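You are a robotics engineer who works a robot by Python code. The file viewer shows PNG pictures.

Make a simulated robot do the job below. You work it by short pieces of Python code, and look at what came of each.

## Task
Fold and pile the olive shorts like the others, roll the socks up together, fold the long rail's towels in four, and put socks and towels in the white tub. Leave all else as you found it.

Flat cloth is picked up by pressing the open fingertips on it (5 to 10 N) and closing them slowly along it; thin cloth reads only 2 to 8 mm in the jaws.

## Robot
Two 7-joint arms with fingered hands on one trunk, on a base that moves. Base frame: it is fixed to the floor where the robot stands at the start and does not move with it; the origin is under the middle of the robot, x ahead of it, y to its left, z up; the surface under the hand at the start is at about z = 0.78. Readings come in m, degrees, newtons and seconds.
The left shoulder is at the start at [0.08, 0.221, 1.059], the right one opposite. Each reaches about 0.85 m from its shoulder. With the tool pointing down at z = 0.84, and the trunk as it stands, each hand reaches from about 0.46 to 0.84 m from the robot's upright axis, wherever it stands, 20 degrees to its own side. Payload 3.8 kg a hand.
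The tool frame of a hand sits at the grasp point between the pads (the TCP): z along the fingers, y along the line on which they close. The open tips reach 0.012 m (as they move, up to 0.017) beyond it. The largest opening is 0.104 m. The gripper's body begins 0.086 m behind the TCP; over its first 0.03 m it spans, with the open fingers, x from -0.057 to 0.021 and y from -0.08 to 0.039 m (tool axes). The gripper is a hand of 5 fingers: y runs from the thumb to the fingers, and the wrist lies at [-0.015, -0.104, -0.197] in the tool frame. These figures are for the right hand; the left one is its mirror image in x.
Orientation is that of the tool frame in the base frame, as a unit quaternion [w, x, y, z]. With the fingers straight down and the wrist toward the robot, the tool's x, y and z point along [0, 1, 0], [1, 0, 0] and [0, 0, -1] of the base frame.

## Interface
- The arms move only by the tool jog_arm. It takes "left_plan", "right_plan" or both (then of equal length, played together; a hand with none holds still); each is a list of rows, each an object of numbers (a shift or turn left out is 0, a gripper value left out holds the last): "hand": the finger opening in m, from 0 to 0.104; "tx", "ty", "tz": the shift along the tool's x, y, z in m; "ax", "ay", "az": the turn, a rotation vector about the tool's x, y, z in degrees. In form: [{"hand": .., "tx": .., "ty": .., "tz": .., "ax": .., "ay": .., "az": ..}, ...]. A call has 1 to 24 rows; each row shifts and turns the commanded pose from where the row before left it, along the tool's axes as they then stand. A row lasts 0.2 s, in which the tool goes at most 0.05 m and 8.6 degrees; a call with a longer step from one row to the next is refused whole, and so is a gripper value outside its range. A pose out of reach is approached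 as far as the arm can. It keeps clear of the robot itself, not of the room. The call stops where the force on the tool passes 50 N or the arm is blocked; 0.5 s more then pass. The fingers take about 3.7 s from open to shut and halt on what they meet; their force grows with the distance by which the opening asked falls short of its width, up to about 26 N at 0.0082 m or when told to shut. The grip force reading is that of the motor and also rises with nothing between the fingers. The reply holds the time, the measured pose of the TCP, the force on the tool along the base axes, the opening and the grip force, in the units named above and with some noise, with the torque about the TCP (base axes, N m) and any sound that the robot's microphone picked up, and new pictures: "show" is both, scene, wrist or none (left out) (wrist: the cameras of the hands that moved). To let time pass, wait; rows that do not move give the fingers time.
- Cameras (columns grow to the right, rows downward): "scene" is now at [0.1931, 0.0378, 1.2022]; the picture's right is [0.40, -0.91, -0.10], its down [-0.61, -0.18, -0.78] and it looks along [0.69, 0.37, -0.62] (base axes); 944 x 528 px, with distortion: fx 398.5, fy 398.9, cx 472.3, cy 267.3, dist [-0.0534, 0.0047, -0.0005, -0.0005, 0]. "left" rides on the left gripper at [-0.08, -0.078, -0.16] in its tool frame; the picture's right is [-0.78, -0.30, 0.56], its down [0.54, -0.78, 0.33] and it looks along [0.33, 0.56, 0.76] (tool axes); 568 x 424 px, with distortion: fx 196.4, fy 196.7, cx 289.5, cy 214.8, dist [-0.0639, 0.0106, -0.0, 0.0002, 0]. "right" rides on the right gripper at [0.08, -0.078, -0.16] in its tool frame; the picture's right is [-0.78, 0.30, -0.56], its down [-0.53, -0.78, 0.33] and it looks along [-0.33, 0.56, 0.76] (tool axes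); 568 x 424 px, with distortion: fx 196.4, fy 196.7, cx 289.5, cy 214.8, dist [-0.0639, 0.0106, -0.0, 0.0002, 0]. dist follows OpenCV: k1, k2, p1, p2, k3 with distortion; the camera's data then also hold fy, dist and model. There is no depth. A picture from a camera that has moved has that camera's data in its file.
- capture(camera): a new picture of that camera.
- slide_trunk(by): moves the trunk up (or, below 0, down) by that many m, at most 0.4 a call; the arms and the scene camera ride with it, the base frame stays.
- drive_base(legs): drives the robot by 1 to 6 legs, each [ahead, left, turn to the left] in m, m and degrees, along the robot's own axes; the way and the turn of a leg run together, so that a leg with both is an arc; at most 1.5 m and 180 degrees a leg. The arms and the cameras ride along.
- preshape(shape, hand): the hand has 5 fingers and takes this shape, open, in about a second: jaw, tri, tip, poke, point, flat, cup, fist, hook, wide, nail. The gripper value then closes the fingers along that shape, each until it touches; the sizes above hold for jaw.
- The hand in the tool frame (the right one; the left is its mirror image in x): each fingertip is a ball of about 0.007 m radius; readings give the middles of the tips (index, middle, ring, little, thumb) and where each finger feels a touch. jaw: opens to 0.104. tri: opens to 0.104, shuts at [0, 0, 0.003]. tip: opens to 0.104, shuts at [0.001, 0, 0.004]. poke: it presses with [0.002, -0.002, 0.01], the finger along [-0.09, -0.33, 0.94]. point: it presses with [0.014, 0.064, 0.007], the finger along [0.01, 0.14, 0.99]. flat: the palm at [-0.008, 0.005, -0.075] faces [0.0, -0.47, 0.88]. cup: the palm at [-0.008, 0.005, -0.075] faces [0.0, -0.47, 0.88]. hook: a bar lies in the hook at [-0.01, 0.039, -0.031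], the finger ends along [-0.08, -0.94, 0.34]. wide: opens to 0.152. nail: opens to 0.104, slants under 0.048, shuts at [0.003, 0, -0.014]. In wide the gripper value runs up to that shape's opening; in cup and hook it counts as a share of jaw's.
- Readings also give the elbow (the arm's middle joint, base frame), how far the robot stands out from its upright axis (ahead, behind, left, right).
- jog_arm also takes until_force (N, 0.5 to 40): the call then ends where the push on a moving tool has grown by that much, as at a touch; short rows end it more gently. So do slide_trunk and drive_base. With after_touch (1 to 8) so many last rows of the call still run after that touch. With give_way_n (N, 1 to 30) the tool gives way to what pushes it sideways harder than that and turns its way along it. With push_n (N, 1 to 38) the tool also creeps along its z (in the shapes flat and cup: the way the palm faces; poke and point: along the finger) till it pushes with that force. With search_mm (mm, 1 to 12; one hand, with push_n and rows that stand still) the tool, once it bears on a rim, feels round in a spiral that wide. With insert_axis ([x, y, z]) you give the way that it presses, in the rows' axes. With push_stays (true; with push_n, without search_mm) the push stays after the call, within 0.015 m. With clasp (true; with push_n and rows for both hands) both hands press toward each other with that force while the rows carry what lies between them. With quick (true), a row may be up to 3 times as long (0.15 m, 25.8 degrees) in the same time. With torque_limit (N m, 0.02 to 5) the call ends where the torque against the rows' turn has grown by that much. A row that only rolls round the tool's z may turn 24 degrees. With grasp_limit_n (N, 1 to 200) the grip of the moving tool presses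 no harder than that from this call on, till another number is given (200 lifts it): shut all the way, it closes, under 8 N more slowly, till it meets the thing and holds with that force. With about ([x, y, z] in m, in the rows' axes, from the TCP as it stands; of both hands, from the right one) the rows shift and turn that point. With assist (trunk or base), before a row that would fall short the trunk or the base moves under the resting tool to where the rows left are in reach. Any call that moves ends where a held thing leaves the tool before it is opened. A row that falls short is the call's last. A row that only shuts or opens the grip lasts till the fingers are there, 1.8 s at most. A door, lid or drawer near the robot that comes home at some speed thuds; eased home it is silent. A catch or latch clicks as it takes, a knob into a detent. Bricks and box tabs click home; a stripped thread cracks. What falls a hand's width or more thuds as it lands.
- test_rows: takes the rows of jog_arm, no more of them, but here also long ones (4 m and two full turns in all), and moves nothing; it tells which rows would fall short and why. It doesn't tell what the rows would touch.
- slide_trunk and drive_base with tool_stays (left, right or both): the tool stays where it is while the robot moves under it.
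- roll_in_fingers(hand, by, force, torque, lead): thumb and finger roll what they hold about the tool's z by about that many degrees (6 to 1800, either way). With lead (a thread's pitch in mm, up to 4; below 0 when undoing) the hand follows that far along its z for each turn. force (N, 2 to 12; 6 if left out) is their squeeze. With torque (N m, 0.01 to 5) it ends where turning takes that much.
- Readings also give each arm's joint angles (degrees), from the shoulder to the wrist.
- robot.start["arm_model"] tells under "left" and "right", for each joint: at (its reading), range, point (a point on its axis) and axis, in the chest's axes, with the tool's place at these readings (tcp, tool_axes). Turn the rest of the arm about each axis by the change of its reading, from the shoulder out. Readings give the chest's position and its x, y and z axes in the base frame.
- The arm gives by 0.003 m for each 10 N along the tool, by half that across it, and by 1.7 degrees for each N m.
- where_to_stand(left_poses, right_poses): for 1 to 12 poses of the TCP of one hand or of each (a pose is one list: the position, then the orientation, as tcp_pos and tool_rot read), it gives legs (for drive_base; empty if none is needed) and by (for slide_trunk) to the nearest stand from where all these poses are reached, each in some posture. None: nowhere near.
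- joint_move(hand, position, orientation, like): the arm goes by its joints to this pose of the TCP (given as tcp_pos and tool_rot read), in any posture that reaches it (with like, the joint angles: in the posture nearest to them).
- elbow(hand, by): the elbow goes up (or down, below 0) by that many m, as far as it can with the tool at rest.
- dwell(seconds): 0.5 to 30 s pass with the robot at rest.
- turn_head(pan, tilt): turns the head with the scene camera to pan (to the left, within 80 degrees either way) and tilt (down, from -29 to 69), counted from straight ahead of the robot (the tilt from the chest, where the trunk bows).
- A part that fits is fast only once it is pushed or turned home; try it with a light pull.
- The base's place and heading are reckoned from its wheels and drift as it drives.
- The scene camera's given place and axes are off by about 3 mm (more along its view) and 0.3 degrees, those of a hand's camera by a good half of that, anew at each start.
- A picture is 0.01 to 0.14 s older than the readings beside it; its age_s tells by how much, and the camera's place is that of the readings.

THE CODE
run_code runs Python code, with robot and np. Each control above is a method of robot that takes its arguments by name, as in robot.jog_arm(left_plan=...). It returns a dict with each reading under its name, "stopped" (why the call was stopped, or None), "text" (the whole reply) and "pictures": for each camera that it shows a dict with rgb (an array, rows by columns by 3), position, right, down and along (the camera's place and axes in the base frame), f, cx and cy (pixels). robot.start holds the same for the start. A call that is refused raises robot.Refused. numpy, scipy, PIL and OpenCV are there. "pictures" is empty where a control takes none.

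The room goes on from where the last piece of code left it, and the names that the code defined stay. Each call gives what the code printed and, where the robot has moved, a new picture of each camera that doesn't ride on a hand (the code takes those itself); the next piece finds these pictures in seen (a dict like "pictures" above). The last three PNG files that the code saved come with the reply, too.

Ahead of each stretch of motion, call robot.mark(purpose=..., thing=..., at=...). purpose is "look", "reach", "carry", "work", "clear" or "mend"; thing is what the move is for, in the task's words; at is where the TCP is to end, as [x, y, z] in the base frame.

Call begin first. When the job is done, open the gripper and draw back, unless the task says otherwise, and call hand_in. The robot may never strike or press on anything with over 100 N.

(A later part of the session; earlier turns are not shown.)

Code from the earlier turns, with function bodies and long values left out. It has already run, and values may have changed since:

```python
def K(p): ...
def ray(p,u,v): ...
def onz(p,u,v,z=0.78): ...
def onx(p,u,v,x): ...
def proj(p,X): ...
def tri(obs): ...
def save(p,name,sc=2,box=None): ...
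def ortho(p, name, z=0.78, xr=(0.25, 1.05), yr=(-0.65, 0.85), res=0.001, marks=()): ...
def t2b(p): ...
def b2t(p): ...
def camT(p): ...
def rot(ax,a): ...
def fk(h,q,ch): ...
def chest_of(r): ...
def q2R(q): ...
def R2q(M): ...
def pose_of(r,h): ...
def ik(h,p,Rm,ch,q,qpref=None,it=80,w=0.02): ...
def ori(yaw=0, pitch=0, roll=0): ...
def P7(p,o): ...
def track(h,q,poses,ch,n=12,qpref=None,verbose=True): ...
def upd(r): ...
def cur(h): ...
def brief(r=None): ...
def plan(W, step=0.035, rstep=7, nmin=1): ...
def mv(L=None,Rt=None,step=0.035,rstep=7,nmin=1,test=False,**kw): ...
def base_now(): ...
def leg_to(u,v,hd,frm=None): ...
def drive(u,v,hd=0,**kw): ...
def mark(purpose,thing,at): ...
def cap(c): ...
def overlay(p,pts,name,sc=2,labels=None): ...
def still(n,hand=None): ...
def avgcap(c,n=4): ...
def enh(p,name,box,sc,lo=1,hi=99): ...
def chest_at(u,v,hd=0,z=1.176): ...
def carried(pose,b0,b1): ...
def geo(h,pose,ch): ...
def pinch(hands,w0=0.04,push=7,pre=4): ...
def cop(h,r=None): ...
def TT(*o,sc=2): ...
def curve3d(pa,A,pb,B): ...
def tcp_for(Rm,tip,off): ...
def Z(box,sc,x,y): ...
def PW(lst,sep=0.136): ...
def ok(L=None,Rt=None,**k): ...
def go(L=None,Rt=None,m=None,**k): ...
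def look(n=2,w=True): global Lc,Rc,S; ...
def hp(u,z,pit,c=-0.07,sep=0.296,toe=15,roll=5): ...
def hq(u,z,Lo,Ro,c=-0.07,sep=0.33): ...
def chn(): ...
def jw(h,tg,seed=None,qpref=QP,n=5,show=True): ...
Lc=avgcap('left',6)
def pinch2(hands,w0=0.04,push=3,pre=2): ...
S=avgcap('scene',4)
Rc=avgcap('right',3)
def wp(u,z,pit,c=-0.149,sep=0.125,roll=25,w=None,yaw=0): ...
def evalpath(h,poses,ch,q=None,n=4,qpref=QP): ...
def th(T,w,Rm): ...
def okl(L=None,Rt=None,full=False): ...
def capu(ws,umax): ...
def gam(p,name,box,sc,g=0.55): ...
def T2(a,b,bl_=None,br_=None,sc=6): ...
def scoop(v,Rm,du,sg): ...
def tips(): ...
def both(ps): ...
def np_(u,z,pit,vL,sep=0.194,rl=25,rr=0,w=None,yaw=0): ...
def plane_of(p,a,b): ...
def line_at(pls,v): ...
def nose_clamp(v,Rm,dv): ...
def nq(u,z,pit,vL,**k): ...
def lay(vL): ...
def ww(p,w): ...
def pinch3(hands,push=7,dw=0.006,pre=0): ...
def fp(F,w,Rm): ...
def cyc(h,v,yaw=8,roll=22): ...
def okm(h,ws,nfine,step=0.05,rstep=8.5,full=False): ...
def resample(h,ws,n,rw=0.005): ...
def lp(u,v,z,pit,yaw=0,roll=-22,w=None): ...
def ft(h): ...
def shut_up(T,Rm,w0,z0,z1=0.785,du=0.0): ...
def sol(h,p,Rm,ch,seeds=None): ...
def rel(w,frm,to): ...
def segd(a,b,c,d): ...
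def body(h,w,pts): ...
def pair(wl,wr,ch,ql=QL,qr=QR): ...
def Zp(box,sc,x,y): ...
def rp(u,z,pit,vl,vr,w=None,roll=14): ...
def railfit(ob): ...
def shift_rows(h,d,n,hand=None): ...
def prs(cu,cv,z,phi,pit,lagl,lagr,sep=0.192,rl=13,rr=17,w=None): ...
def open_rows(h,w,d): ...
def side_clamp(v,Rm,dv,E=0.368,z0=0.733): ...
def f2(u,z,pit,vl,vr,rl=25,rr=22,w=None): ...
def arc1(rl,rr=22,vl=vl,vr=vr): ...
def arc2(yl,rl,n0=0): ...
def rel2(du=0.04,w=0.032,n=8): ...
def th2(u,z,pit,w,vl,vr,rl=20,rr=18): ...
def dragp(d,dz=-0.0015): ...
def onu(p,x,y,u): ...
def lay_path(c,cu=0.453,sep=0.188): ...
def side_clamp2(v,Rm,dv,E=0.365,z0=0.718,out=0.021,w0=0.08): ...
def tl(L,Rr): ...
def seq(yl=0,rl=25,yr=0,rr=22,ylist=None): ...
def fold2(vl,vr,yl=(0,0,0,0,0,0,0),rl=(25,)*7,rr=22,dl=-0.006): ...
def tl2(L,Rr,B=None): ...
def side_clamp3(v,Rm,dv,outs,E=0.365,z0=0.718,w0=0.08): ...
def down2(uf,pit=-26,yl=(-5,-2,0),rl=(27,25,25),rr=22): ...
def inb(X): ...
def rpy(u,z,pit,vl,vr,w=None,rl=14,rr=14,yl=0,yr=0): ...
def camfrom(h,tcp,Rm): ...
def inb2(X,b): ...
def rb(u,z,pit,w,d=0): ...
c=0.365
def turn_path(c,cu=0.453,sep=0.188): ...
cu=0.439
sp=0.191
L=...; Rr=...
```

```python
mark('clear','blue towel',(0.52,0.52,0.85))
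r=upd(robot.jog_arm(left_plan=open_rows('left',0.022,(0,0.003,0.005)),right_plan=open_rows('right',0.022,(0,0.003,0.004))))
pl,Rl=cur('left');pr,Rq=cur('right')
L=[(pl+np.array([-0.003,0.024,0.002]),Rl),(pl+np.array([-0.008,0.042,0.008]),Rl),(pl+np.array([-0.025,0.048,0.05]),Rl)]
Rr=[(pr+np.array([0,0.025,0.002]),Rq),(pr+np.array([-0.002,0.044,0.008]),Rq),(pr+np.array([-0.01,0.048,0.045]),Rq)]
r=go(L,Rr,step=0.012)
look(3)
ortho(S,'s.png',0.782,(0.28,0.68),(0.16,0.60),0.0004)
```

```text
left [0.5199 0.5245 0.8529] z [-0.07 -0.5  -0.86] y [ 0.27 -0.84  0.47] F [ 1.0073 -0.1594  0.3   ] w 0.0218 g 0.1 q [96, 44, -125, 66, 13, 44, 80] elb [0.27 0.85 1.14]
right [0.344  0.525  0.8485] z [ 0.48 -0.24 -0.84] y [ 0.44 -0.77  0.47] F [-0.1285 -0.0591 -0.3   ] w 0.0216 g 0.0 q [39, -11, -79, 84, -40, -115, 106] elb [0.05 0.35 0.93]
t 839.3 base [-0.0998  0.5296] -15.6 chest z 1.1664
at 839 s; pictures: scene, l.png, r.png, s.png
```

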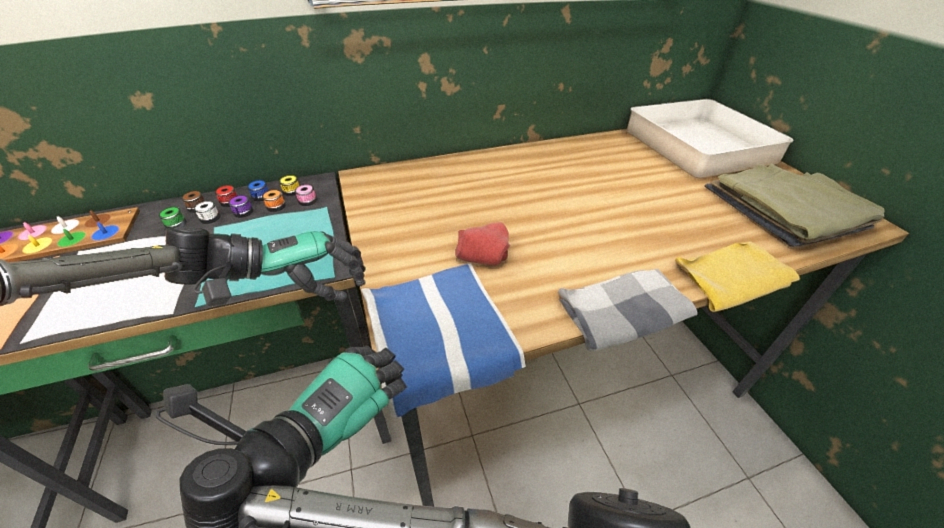

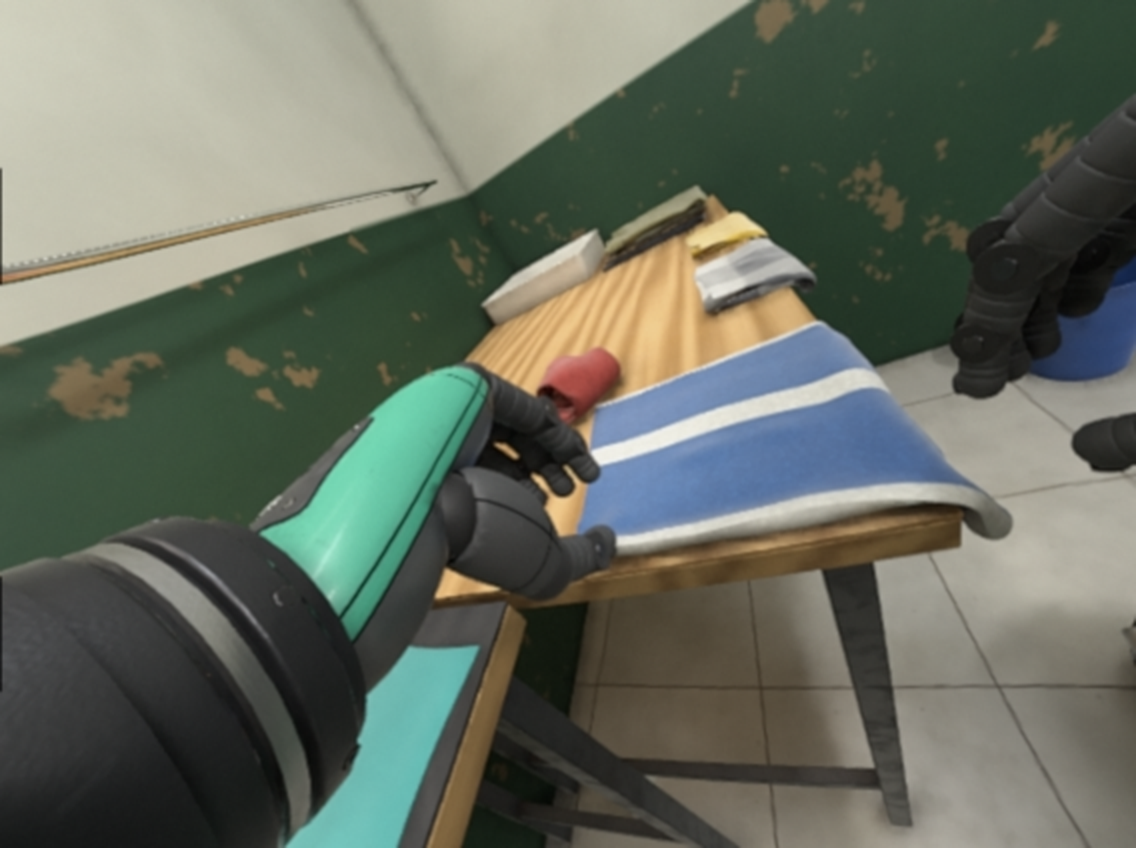

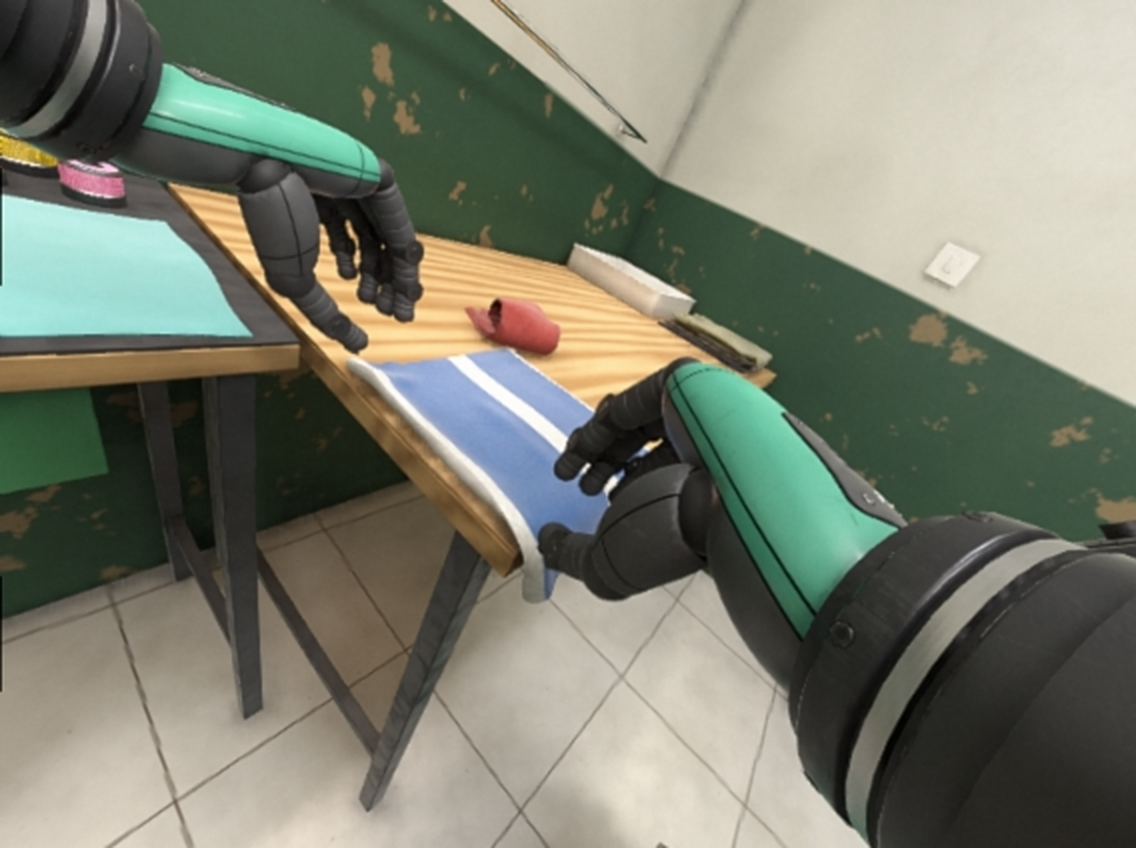

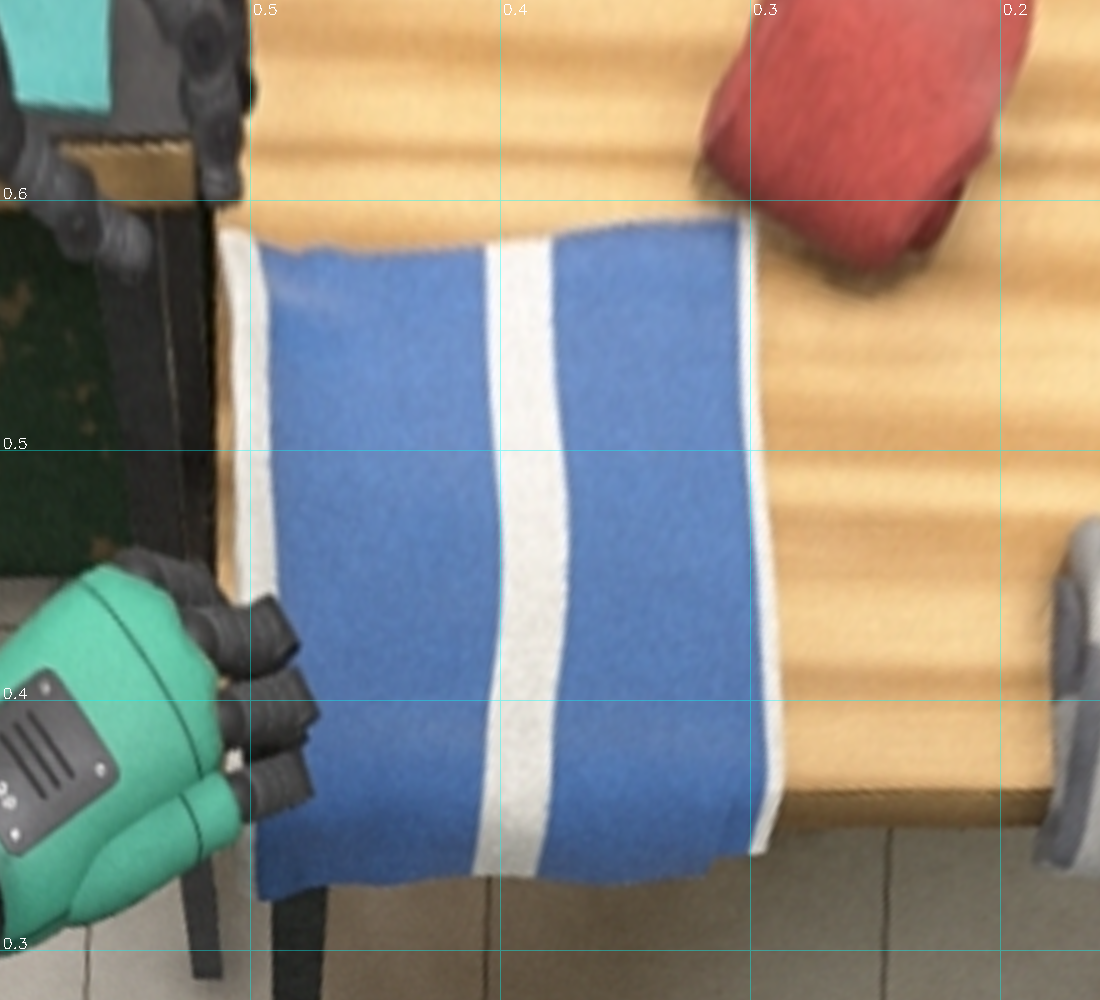

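```python
vl,vr=0.478,0.334
L,Rr,aL,aR,bL,bR=seq(-6,28)
for W in(L,Rr):
    for i in(0,1): W[i]=(np.array(W[i][0])+np.array([0.005,0.315,0]),)+W[i][1:]
fL,fR=fold2(vl,vr,(-10,-16,-20,-16,-9,-3,0),(28,31,32,31,28,25,25))
t=tl2(L+aL[-1:]+bL[-1:]+fL,Rr+aR[-1:]+bR[-1:]+fR);print(t)
if 'every' in t:
    r=go(L,Rr,m=('reach','blue towel, near side'),step=0.035,rstep=7)
    look(3)
```

```text
every row is in reach
left [0.316  0.5106 0.7674] z [ 0.75 -0.55 -0.36] y [ 0.4  -0.05  0.91] F [ 0.9893  1.2334 -0.4   ] w 0.0843 g 0.0 q [8, 43, -66, 98, 72, 65, -34] elb [0.07 0.9  0.93]
right [0.3143 0.3051 0.7693] z [ 0.85  0.38 -0.38] y [0.41 0.   0.91] F [ 0.0797  0.5036 -1.1   ] w 0.0731 g 0.1 q [39, 51, -92, 90, -110, -61, 169] elb [-0.07  0.08  0.98]
t 843.3 base [-0.0998  0.5296] -15.6 chest z 1.1666
at 843 s; pictures: scene, s.png, l.png, r.png
```

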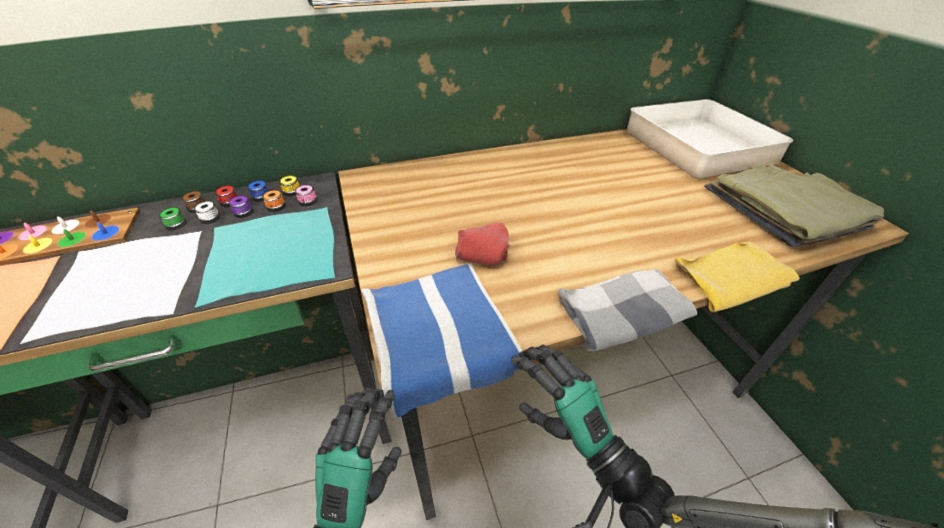

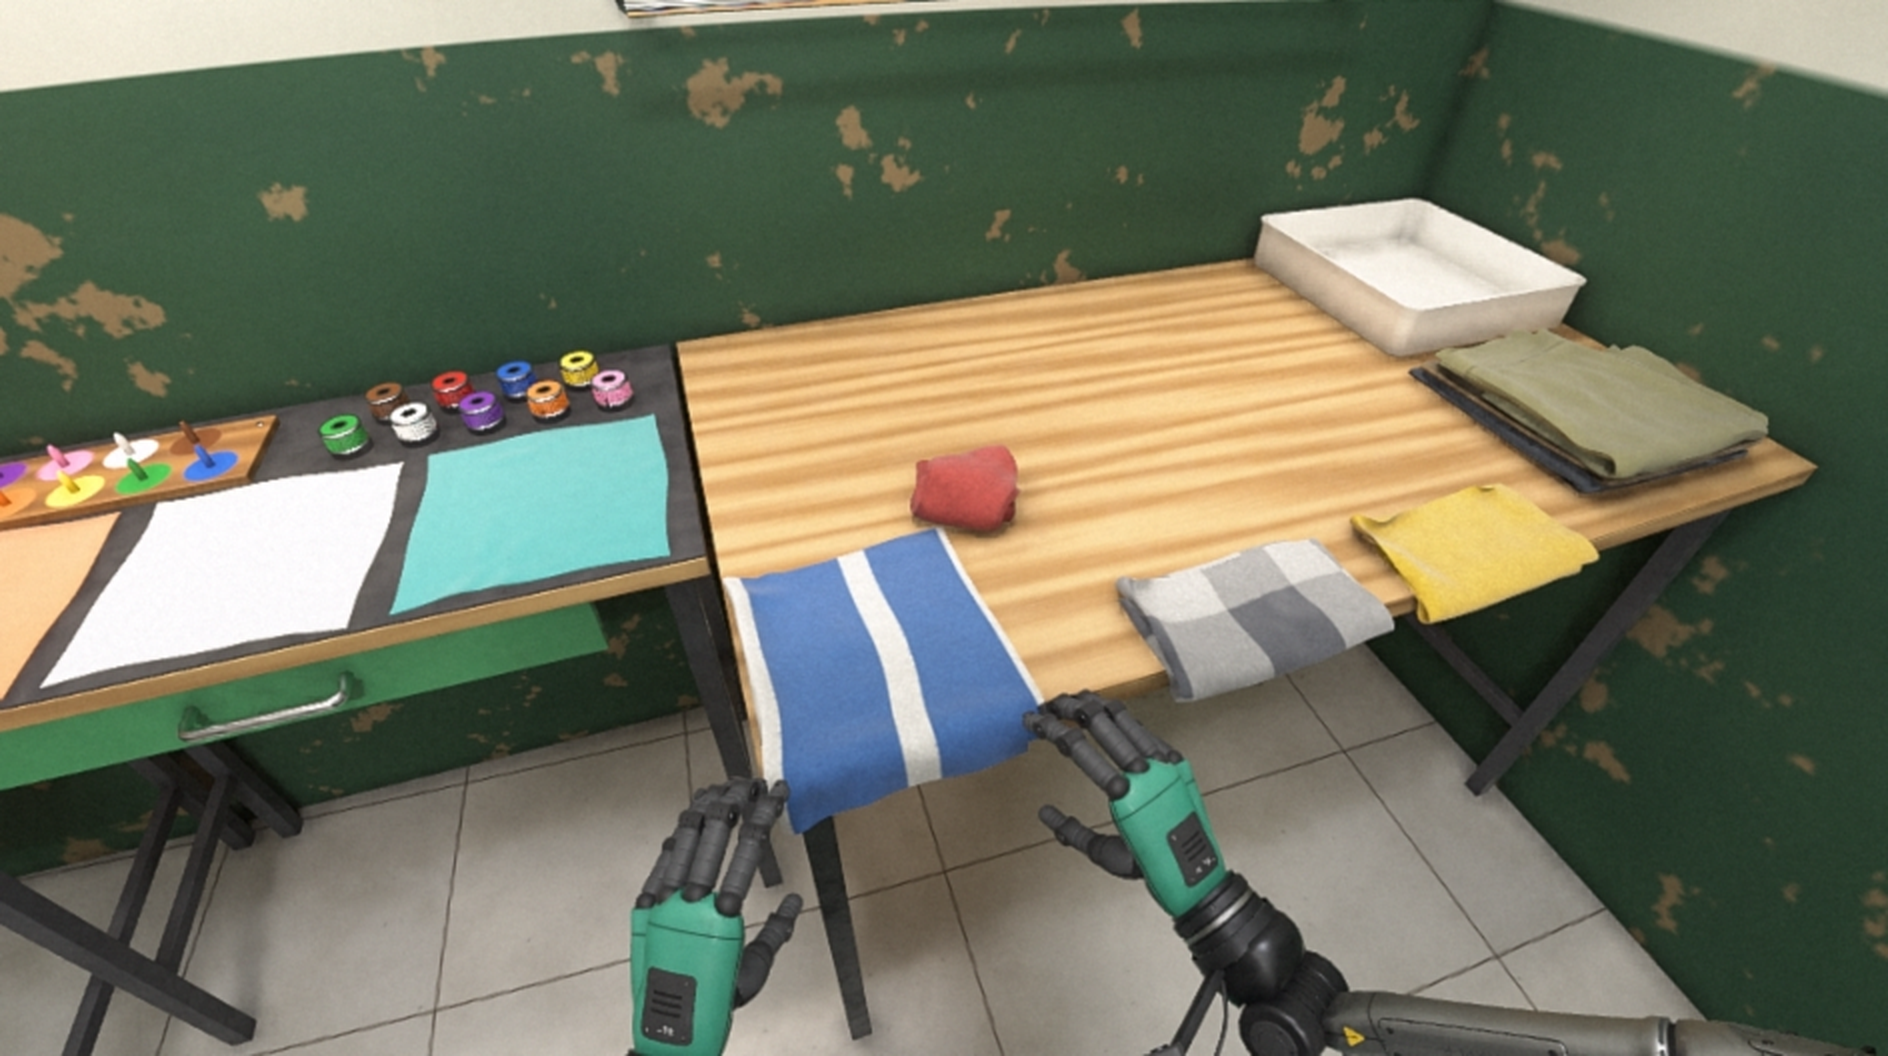

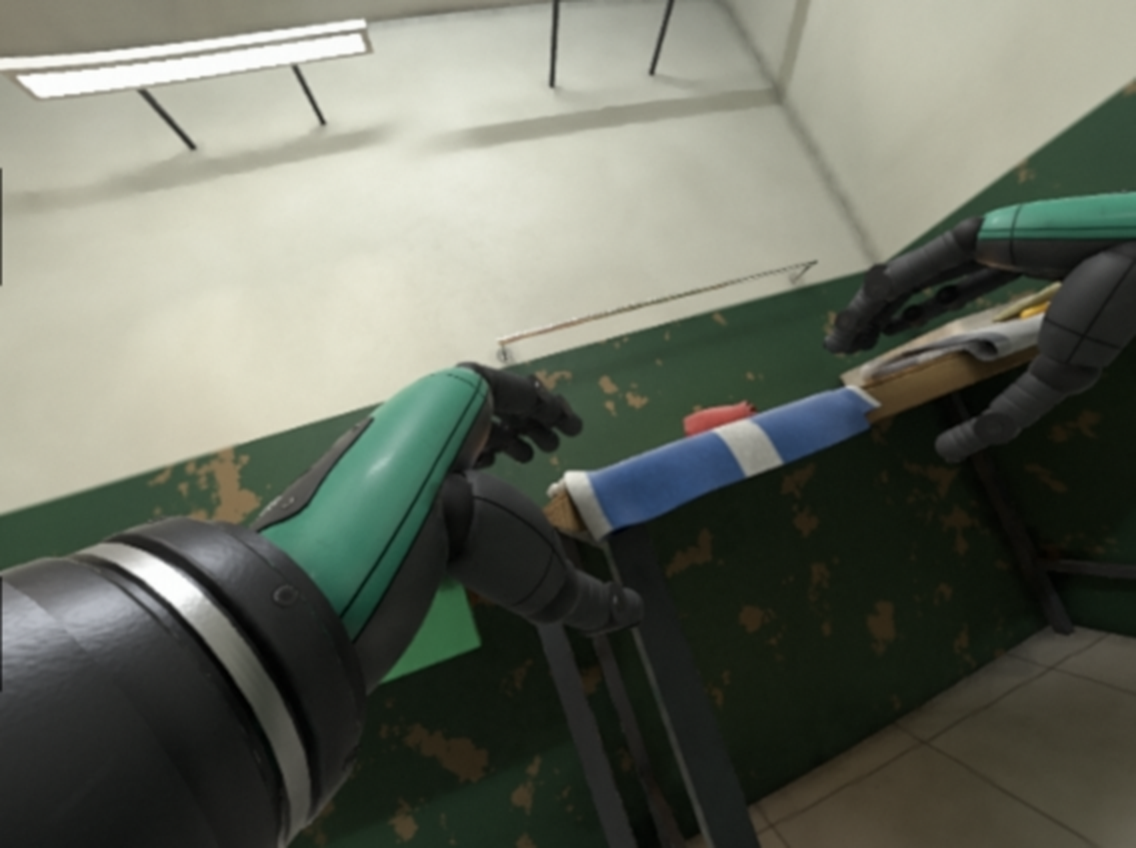

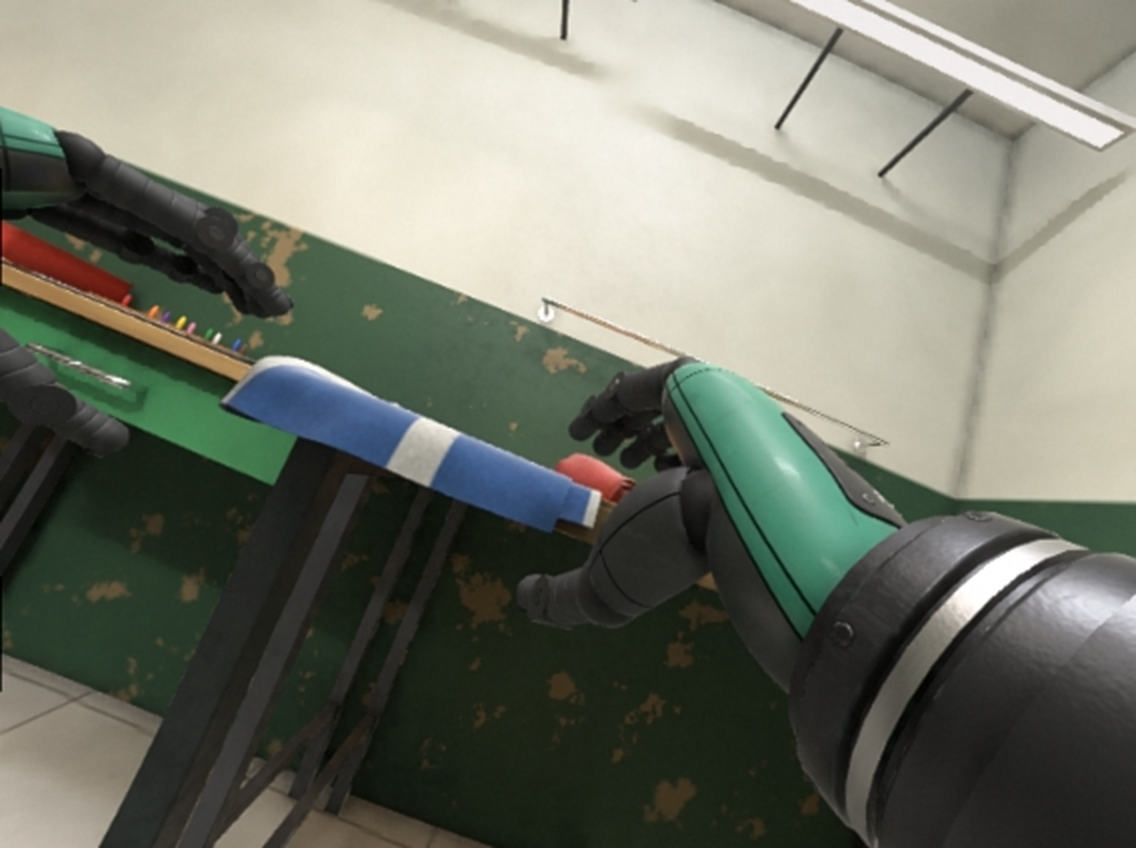

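```python
TT((Lc,605,535),(Rc,222,405),(S,797,832))
TT((Lc,747,477),(Rc,386,468),(S,910,787))
TT((Lc,783,463),(Rc,429,486),(S,942,778))
TT((Lc,869,429),(Rc,552,531),(S,1028,750))
TT((Lc,881,405),(Rc,593,528))
def vline(p,x,y,q,x2,y2):
    a=ray(p,x/2,y/2);b=ray(q,x2/2,y2/2);o=np.array(p['position']);o2=np.array(q['position'])
    t=np.linalg.solve(np.array([a[:2],-b[:2]]).T,o2[:2]-o[:2]);return o+a*t[0],o2+b*t[1]
print(vline(Lc,622,585,Rc,280,470))
```

```text
[0.3375 0.5005 0.7469] [[3.1, -0.3], [3.9, -0.1], [-3.4, 2.3]]
   [0.3479 0.4071 0.7482] [[1.2, 0.5], [1.6, -0.6], [-1.3, 0.4]]
   [0.3479 0.3807 0.7481] [[1.2, 0.7], [1.3, -0.9], [-1.0, 0.2]]
   [0.3505 0.3071 0.7489] [[1.6, -0.1], [0.2, -0.2], [-1.1, -0.5]]
   [0.3572 0.2847 0.7599] [[0.5, 1.0], [0.4, -1.2]]
(array([0.3971, 0.4953, 0.7069]), array([0.3971, 0.4953, 0.7133]))
at 843 s; pictures: none, as the robot has not moved
```

```python
def clamp_path(v,Rm,pts,n):
    P=np.array(pts,float);t=np.linspace(0,len(P)-1,n+1)[1:]
    Q=[[np.interp(x,range(len(P)),P[:,k]) for k in range(3)] for x in t]
    b=[th((u,v,z),w,Rm) for u,z,w in Q];return b+[b[-1]]*4
RL=ori(-6,66,-28);RR=ori(0,66,22)
aL,_=side_clamp3(vl,RL,0.035,(0,0,0,0),E=0.363,z0=0.724,w0=0.075);aR,_=side_clamp3(vr,RR,-0.03,(0,0,0,0),E=0.363,z0=0.727,w0=0.07)
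E=0.363
bL=clamp_path(vl,RL,[(E+0.004,0.724,0.075),(E-0.010,0.744,0.059),(E-0.017,0.76,0.045),(E-0.017,0.774,0.031),(E-0.016,0.782,0.019),(E-0.015,0.785,0.009),(E-0.015,0.787,0.0)],18)
E=0.364
bR=clamp_path(vr,RR,[(E+0.003,0.727,0.07),(E-0.009,0.745,0.056),(E-0.014,0.76,0.044),(E-0.014,0.778,0.031),(E-0.009,0.789,0.02),(E-0.003,0.792,0.011),(E-0.003,0.793,0.0)],18)
r=go(aL,aR,m=('reach','blue towel, near side'),step=0.016)
if r and not r['stopped']:
    r=go(bL,bR,m=('work','blue towel, second fold'),step=0.016,grasp_limit_n=20)
tips();look(3)
gam(Lc,'l.png',(240,170,440,290),8,0.6);gam(Rc,'r.png',(90,130,310,290),7,0.6)
```

```text
left [0.3828 0.4773 0.7667] z [ 0.75 -0.56 -0.36] y [ 0.41 -0.04  0.91] F [ 0.9547  1.1396 -0.5   ] w 0.075 g 0.0 q [16, 36, -63, 89, 74, 58, -31] elb [0.09 0.86 0.91]
right [0.3821 0.3327 0.7675] z [ 0.85  0.37 -0.38] y [0.41 0.   0.91] F [ 0.2673  0.4343 -1.1   ] w 0.0706 g 0.0 q [42, 40, -89, 80, -107, -56, 169] elb [-0.03  0.11  0.96]
t 845.7 base [-0.0998  0.5296] -15.6 chest z 1.1666
left [0.3496 0.4797 0.7949] z [ 0.76 -0.54 -0.36] y [ 0.41 -0.04  0.91] F [ 0.92    1.0458 -0.4   ] w 0.0048 g 20.1 q [12, 40, -63, 100, 77, 59, -39] elb [0.08 0.88 0.92]
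right [0.3616 0.3326 0.8012] z [ 0.85  0.37 -0.38] y [0.41 0.   0.91] F [-0.0141  0.5383 -1.2   ] w 0.0 g 19.6 q [42, 47, -88, 92, -105, -54, 164] elb [-0.05  0.09  0.98]
t 850.6 base [-0.0998  0.5296] -15.6 chest z 1.1664
left_fingertips: [[-0.007, 0.0094, 0.0044], [0.0112, 0.0095, 0.0042], [0.0269, 0.0044, 0.001], [0.0433, 0.0069, -0.0124], [-0.0011, -0.0057, 0.0012]]
right_fingertips: [[0.0067, 0.0023, 0.0044], [-0.0122, 0.0022, 0.0049], [-0.027, 0.0009, -0.0005], [-0.0437, 0.0008, -0.012], [-0.002, -0.0086, 0.0038]]
at 851 s; pictures: scene, s.png, l.png, r.png
```

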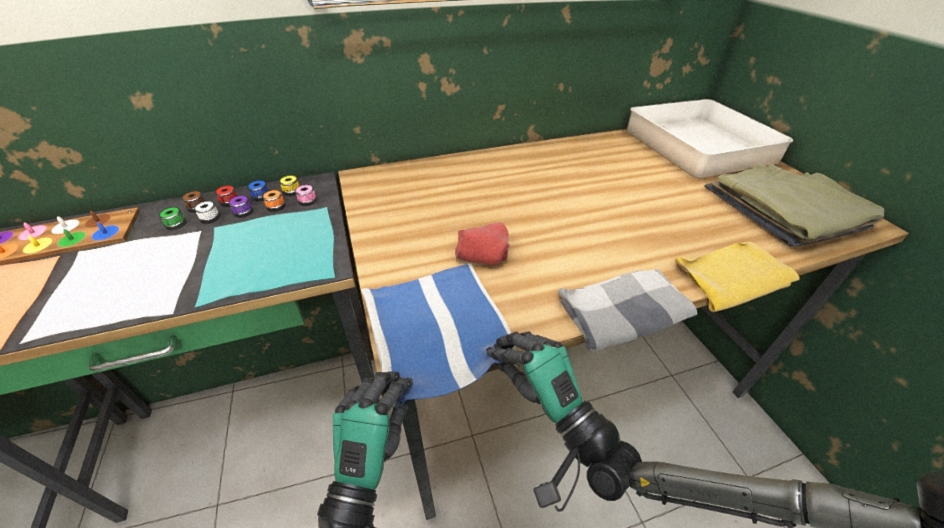

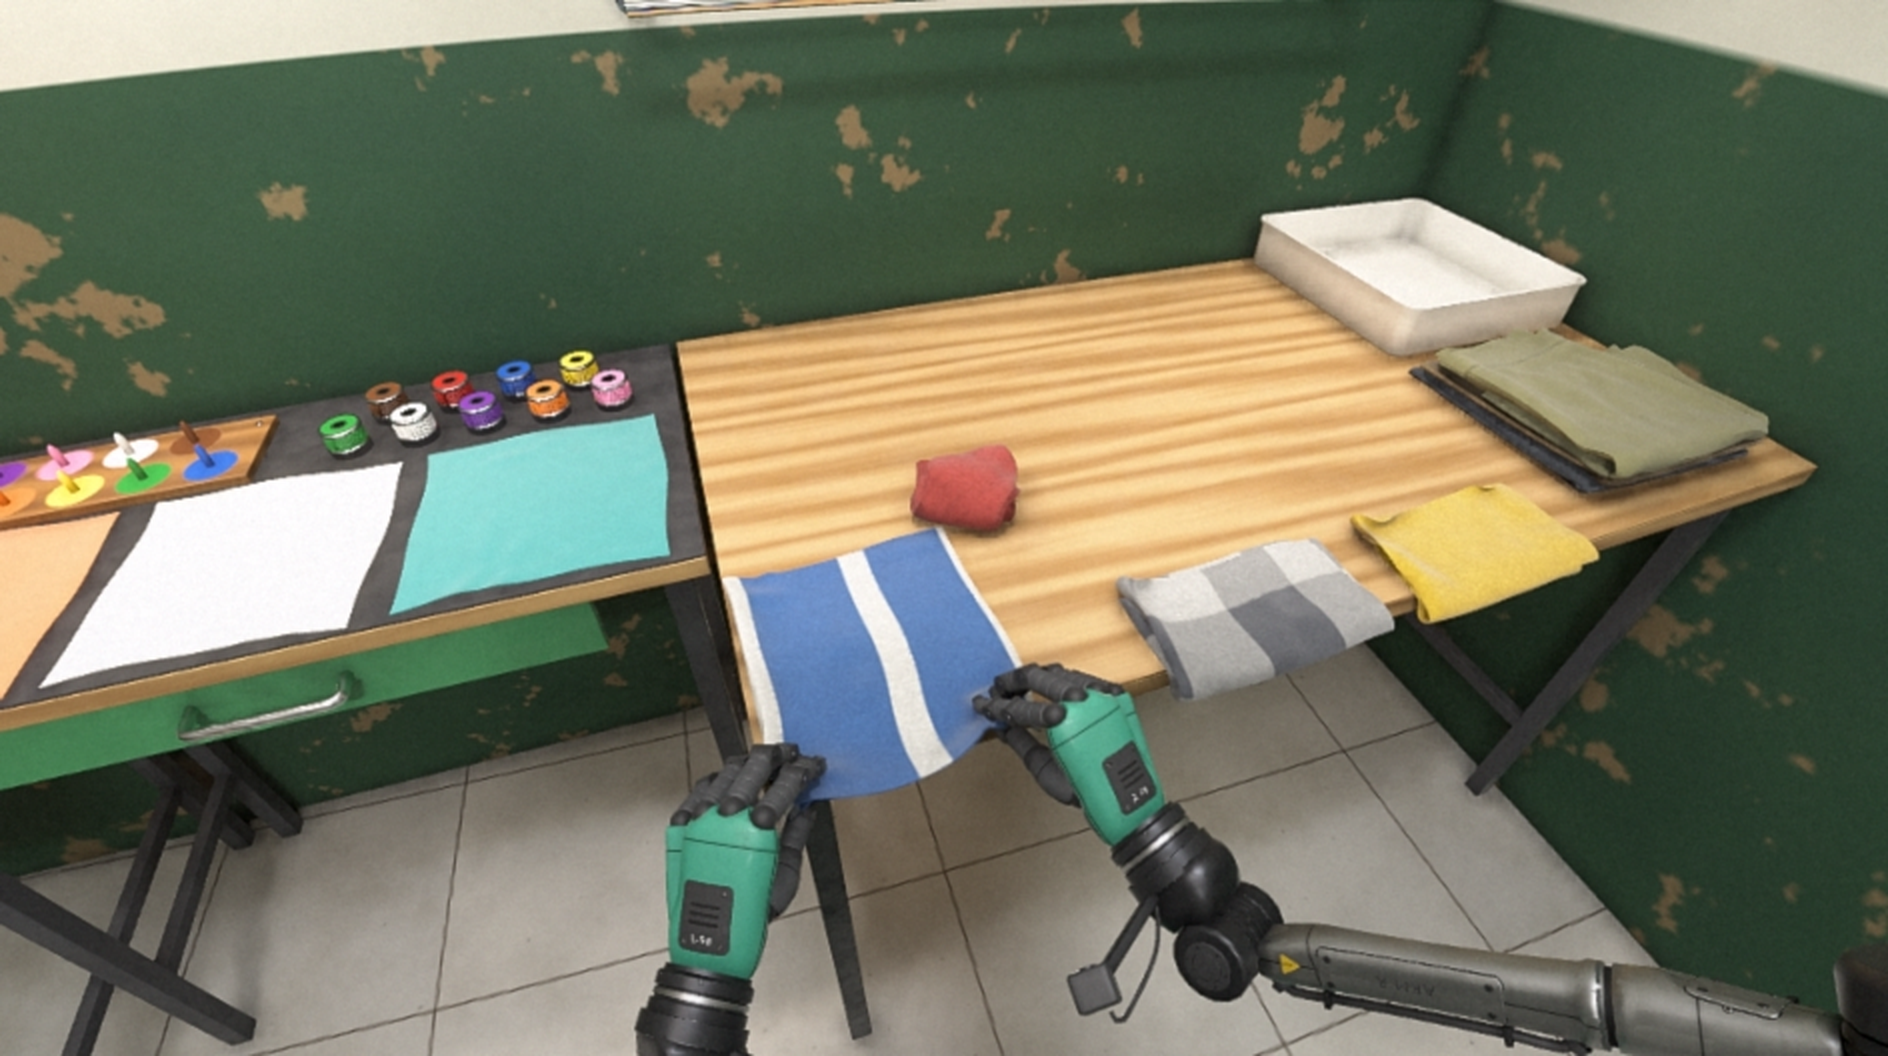

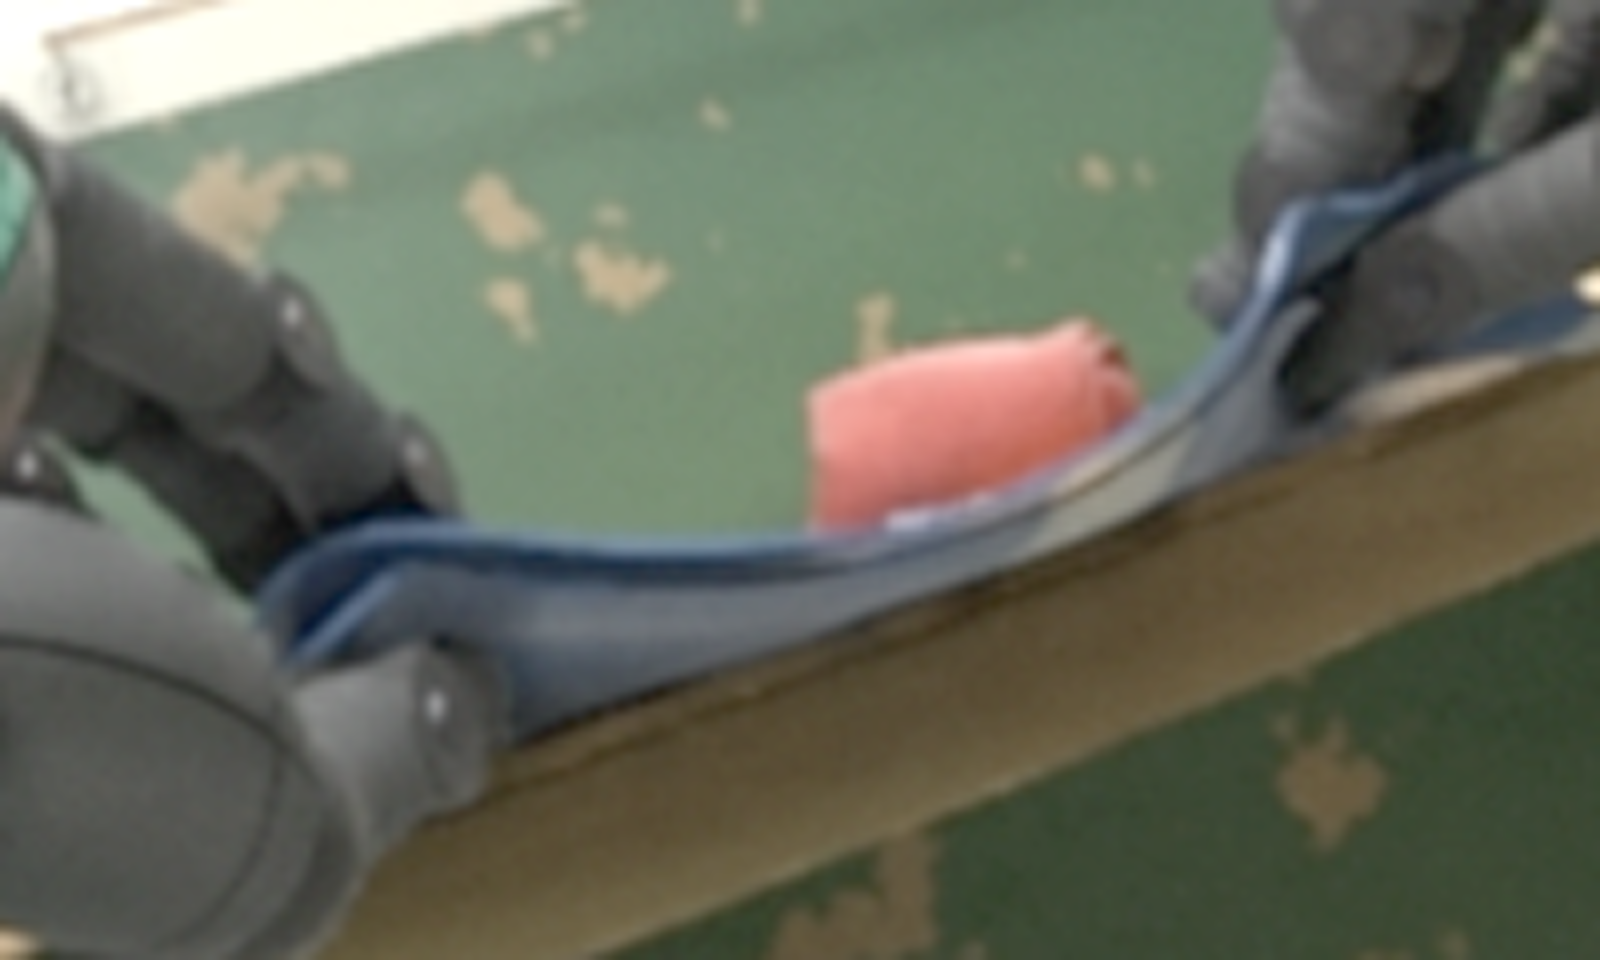

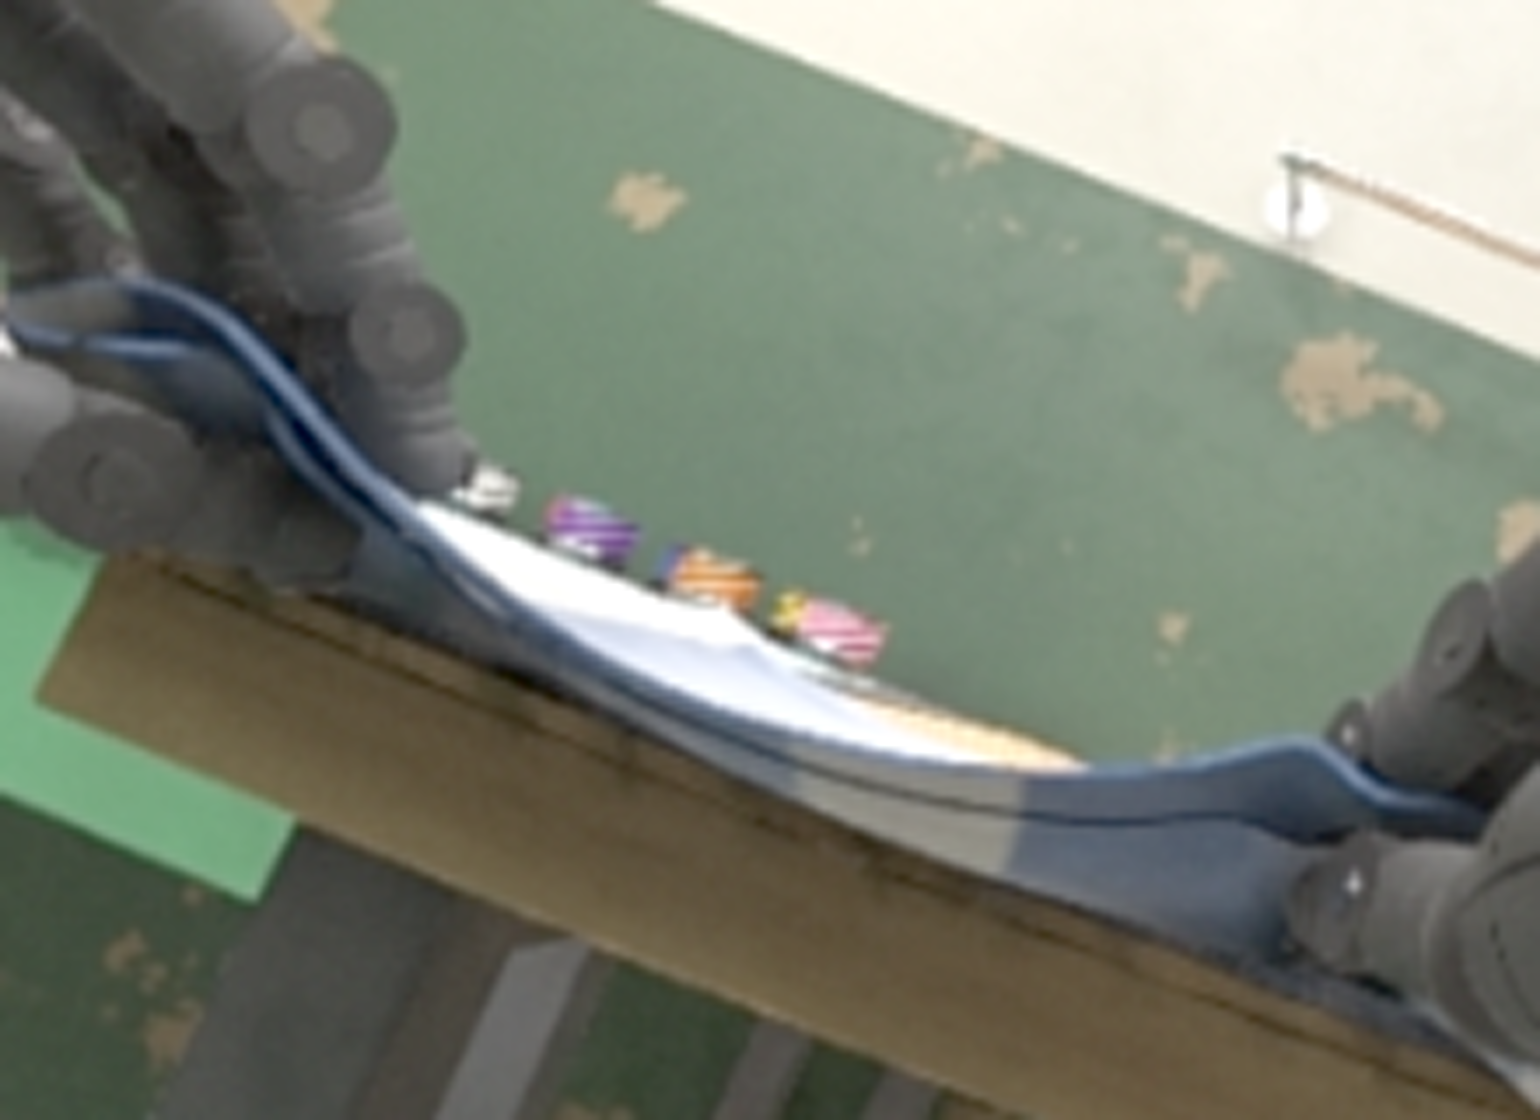

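```python
vl,vr=0.480,0.332
P=[(0.359,0.815,60),(0.358,0.838,48),(0.358,0.864,34),(0.36,0.886,20),(0.37,0.897,5)]
yl=(-10,-16,-20,-16,-9);rl=(28,31,32,31,28)
fL=[lp(u-0.008,vl,z,p,y,-r_,0) for (u,z,p),y,r_ in zip(P,yl,rl)];fR=[lp(u,vr,z,p,0,22,0) for u,z,p in P]
t=tl2(fL,fR);print(t)
r=go(fL,fR,m=('work','blue towel, second fold'),step=0.014,rstep=5)
tips();look(3)
```

```text
every row is in reach
left [0.3612 0.4807 0.8971] z [ 0.   -0.48 -0.88] y [ 0.98 -0.16  0.09] F [ 0.8788 -0.2185  0.1   ] w 0.0048 g 20.0 q [7, 13, -15, 132, 14, -78, 40] elb [0.05 0.78 0.87]
right [0.3695 0.3314 0.8971] z [ 0.08  0.38 -0.92] y [ 1.   -0.    0.09] F [ 0.2673  0.4343 -0.2   ] w 0.0 g 19.6 q [103, 54, -113, 115, 54, -31, 73] elb [0.01 0.04 1.17]
t 855.4 base [-0.0998  0.5296] -15.6 chest z 1.1665
left_fingertips: [[-0.0056, 0.0086, 0.0034], [0.0112, 0.0095, 0.0042], [0.0269, 0.0044, 0.001], [0.0433, 0.0069, -0.0124], [0.0003, -0.0065, 0.0003]]
right_fingertips: [[0.0053, 0.0027, 0.0047], [-0.0141, 0.0017, 0.005], [-0.027, 0.0009, -0.0005], [-0.0437, 0.0008, -0.012], [-0.0022, -0.0063, 0.0043]]
at 856 s; pictures: scene, s.png, l.png, r.png
```

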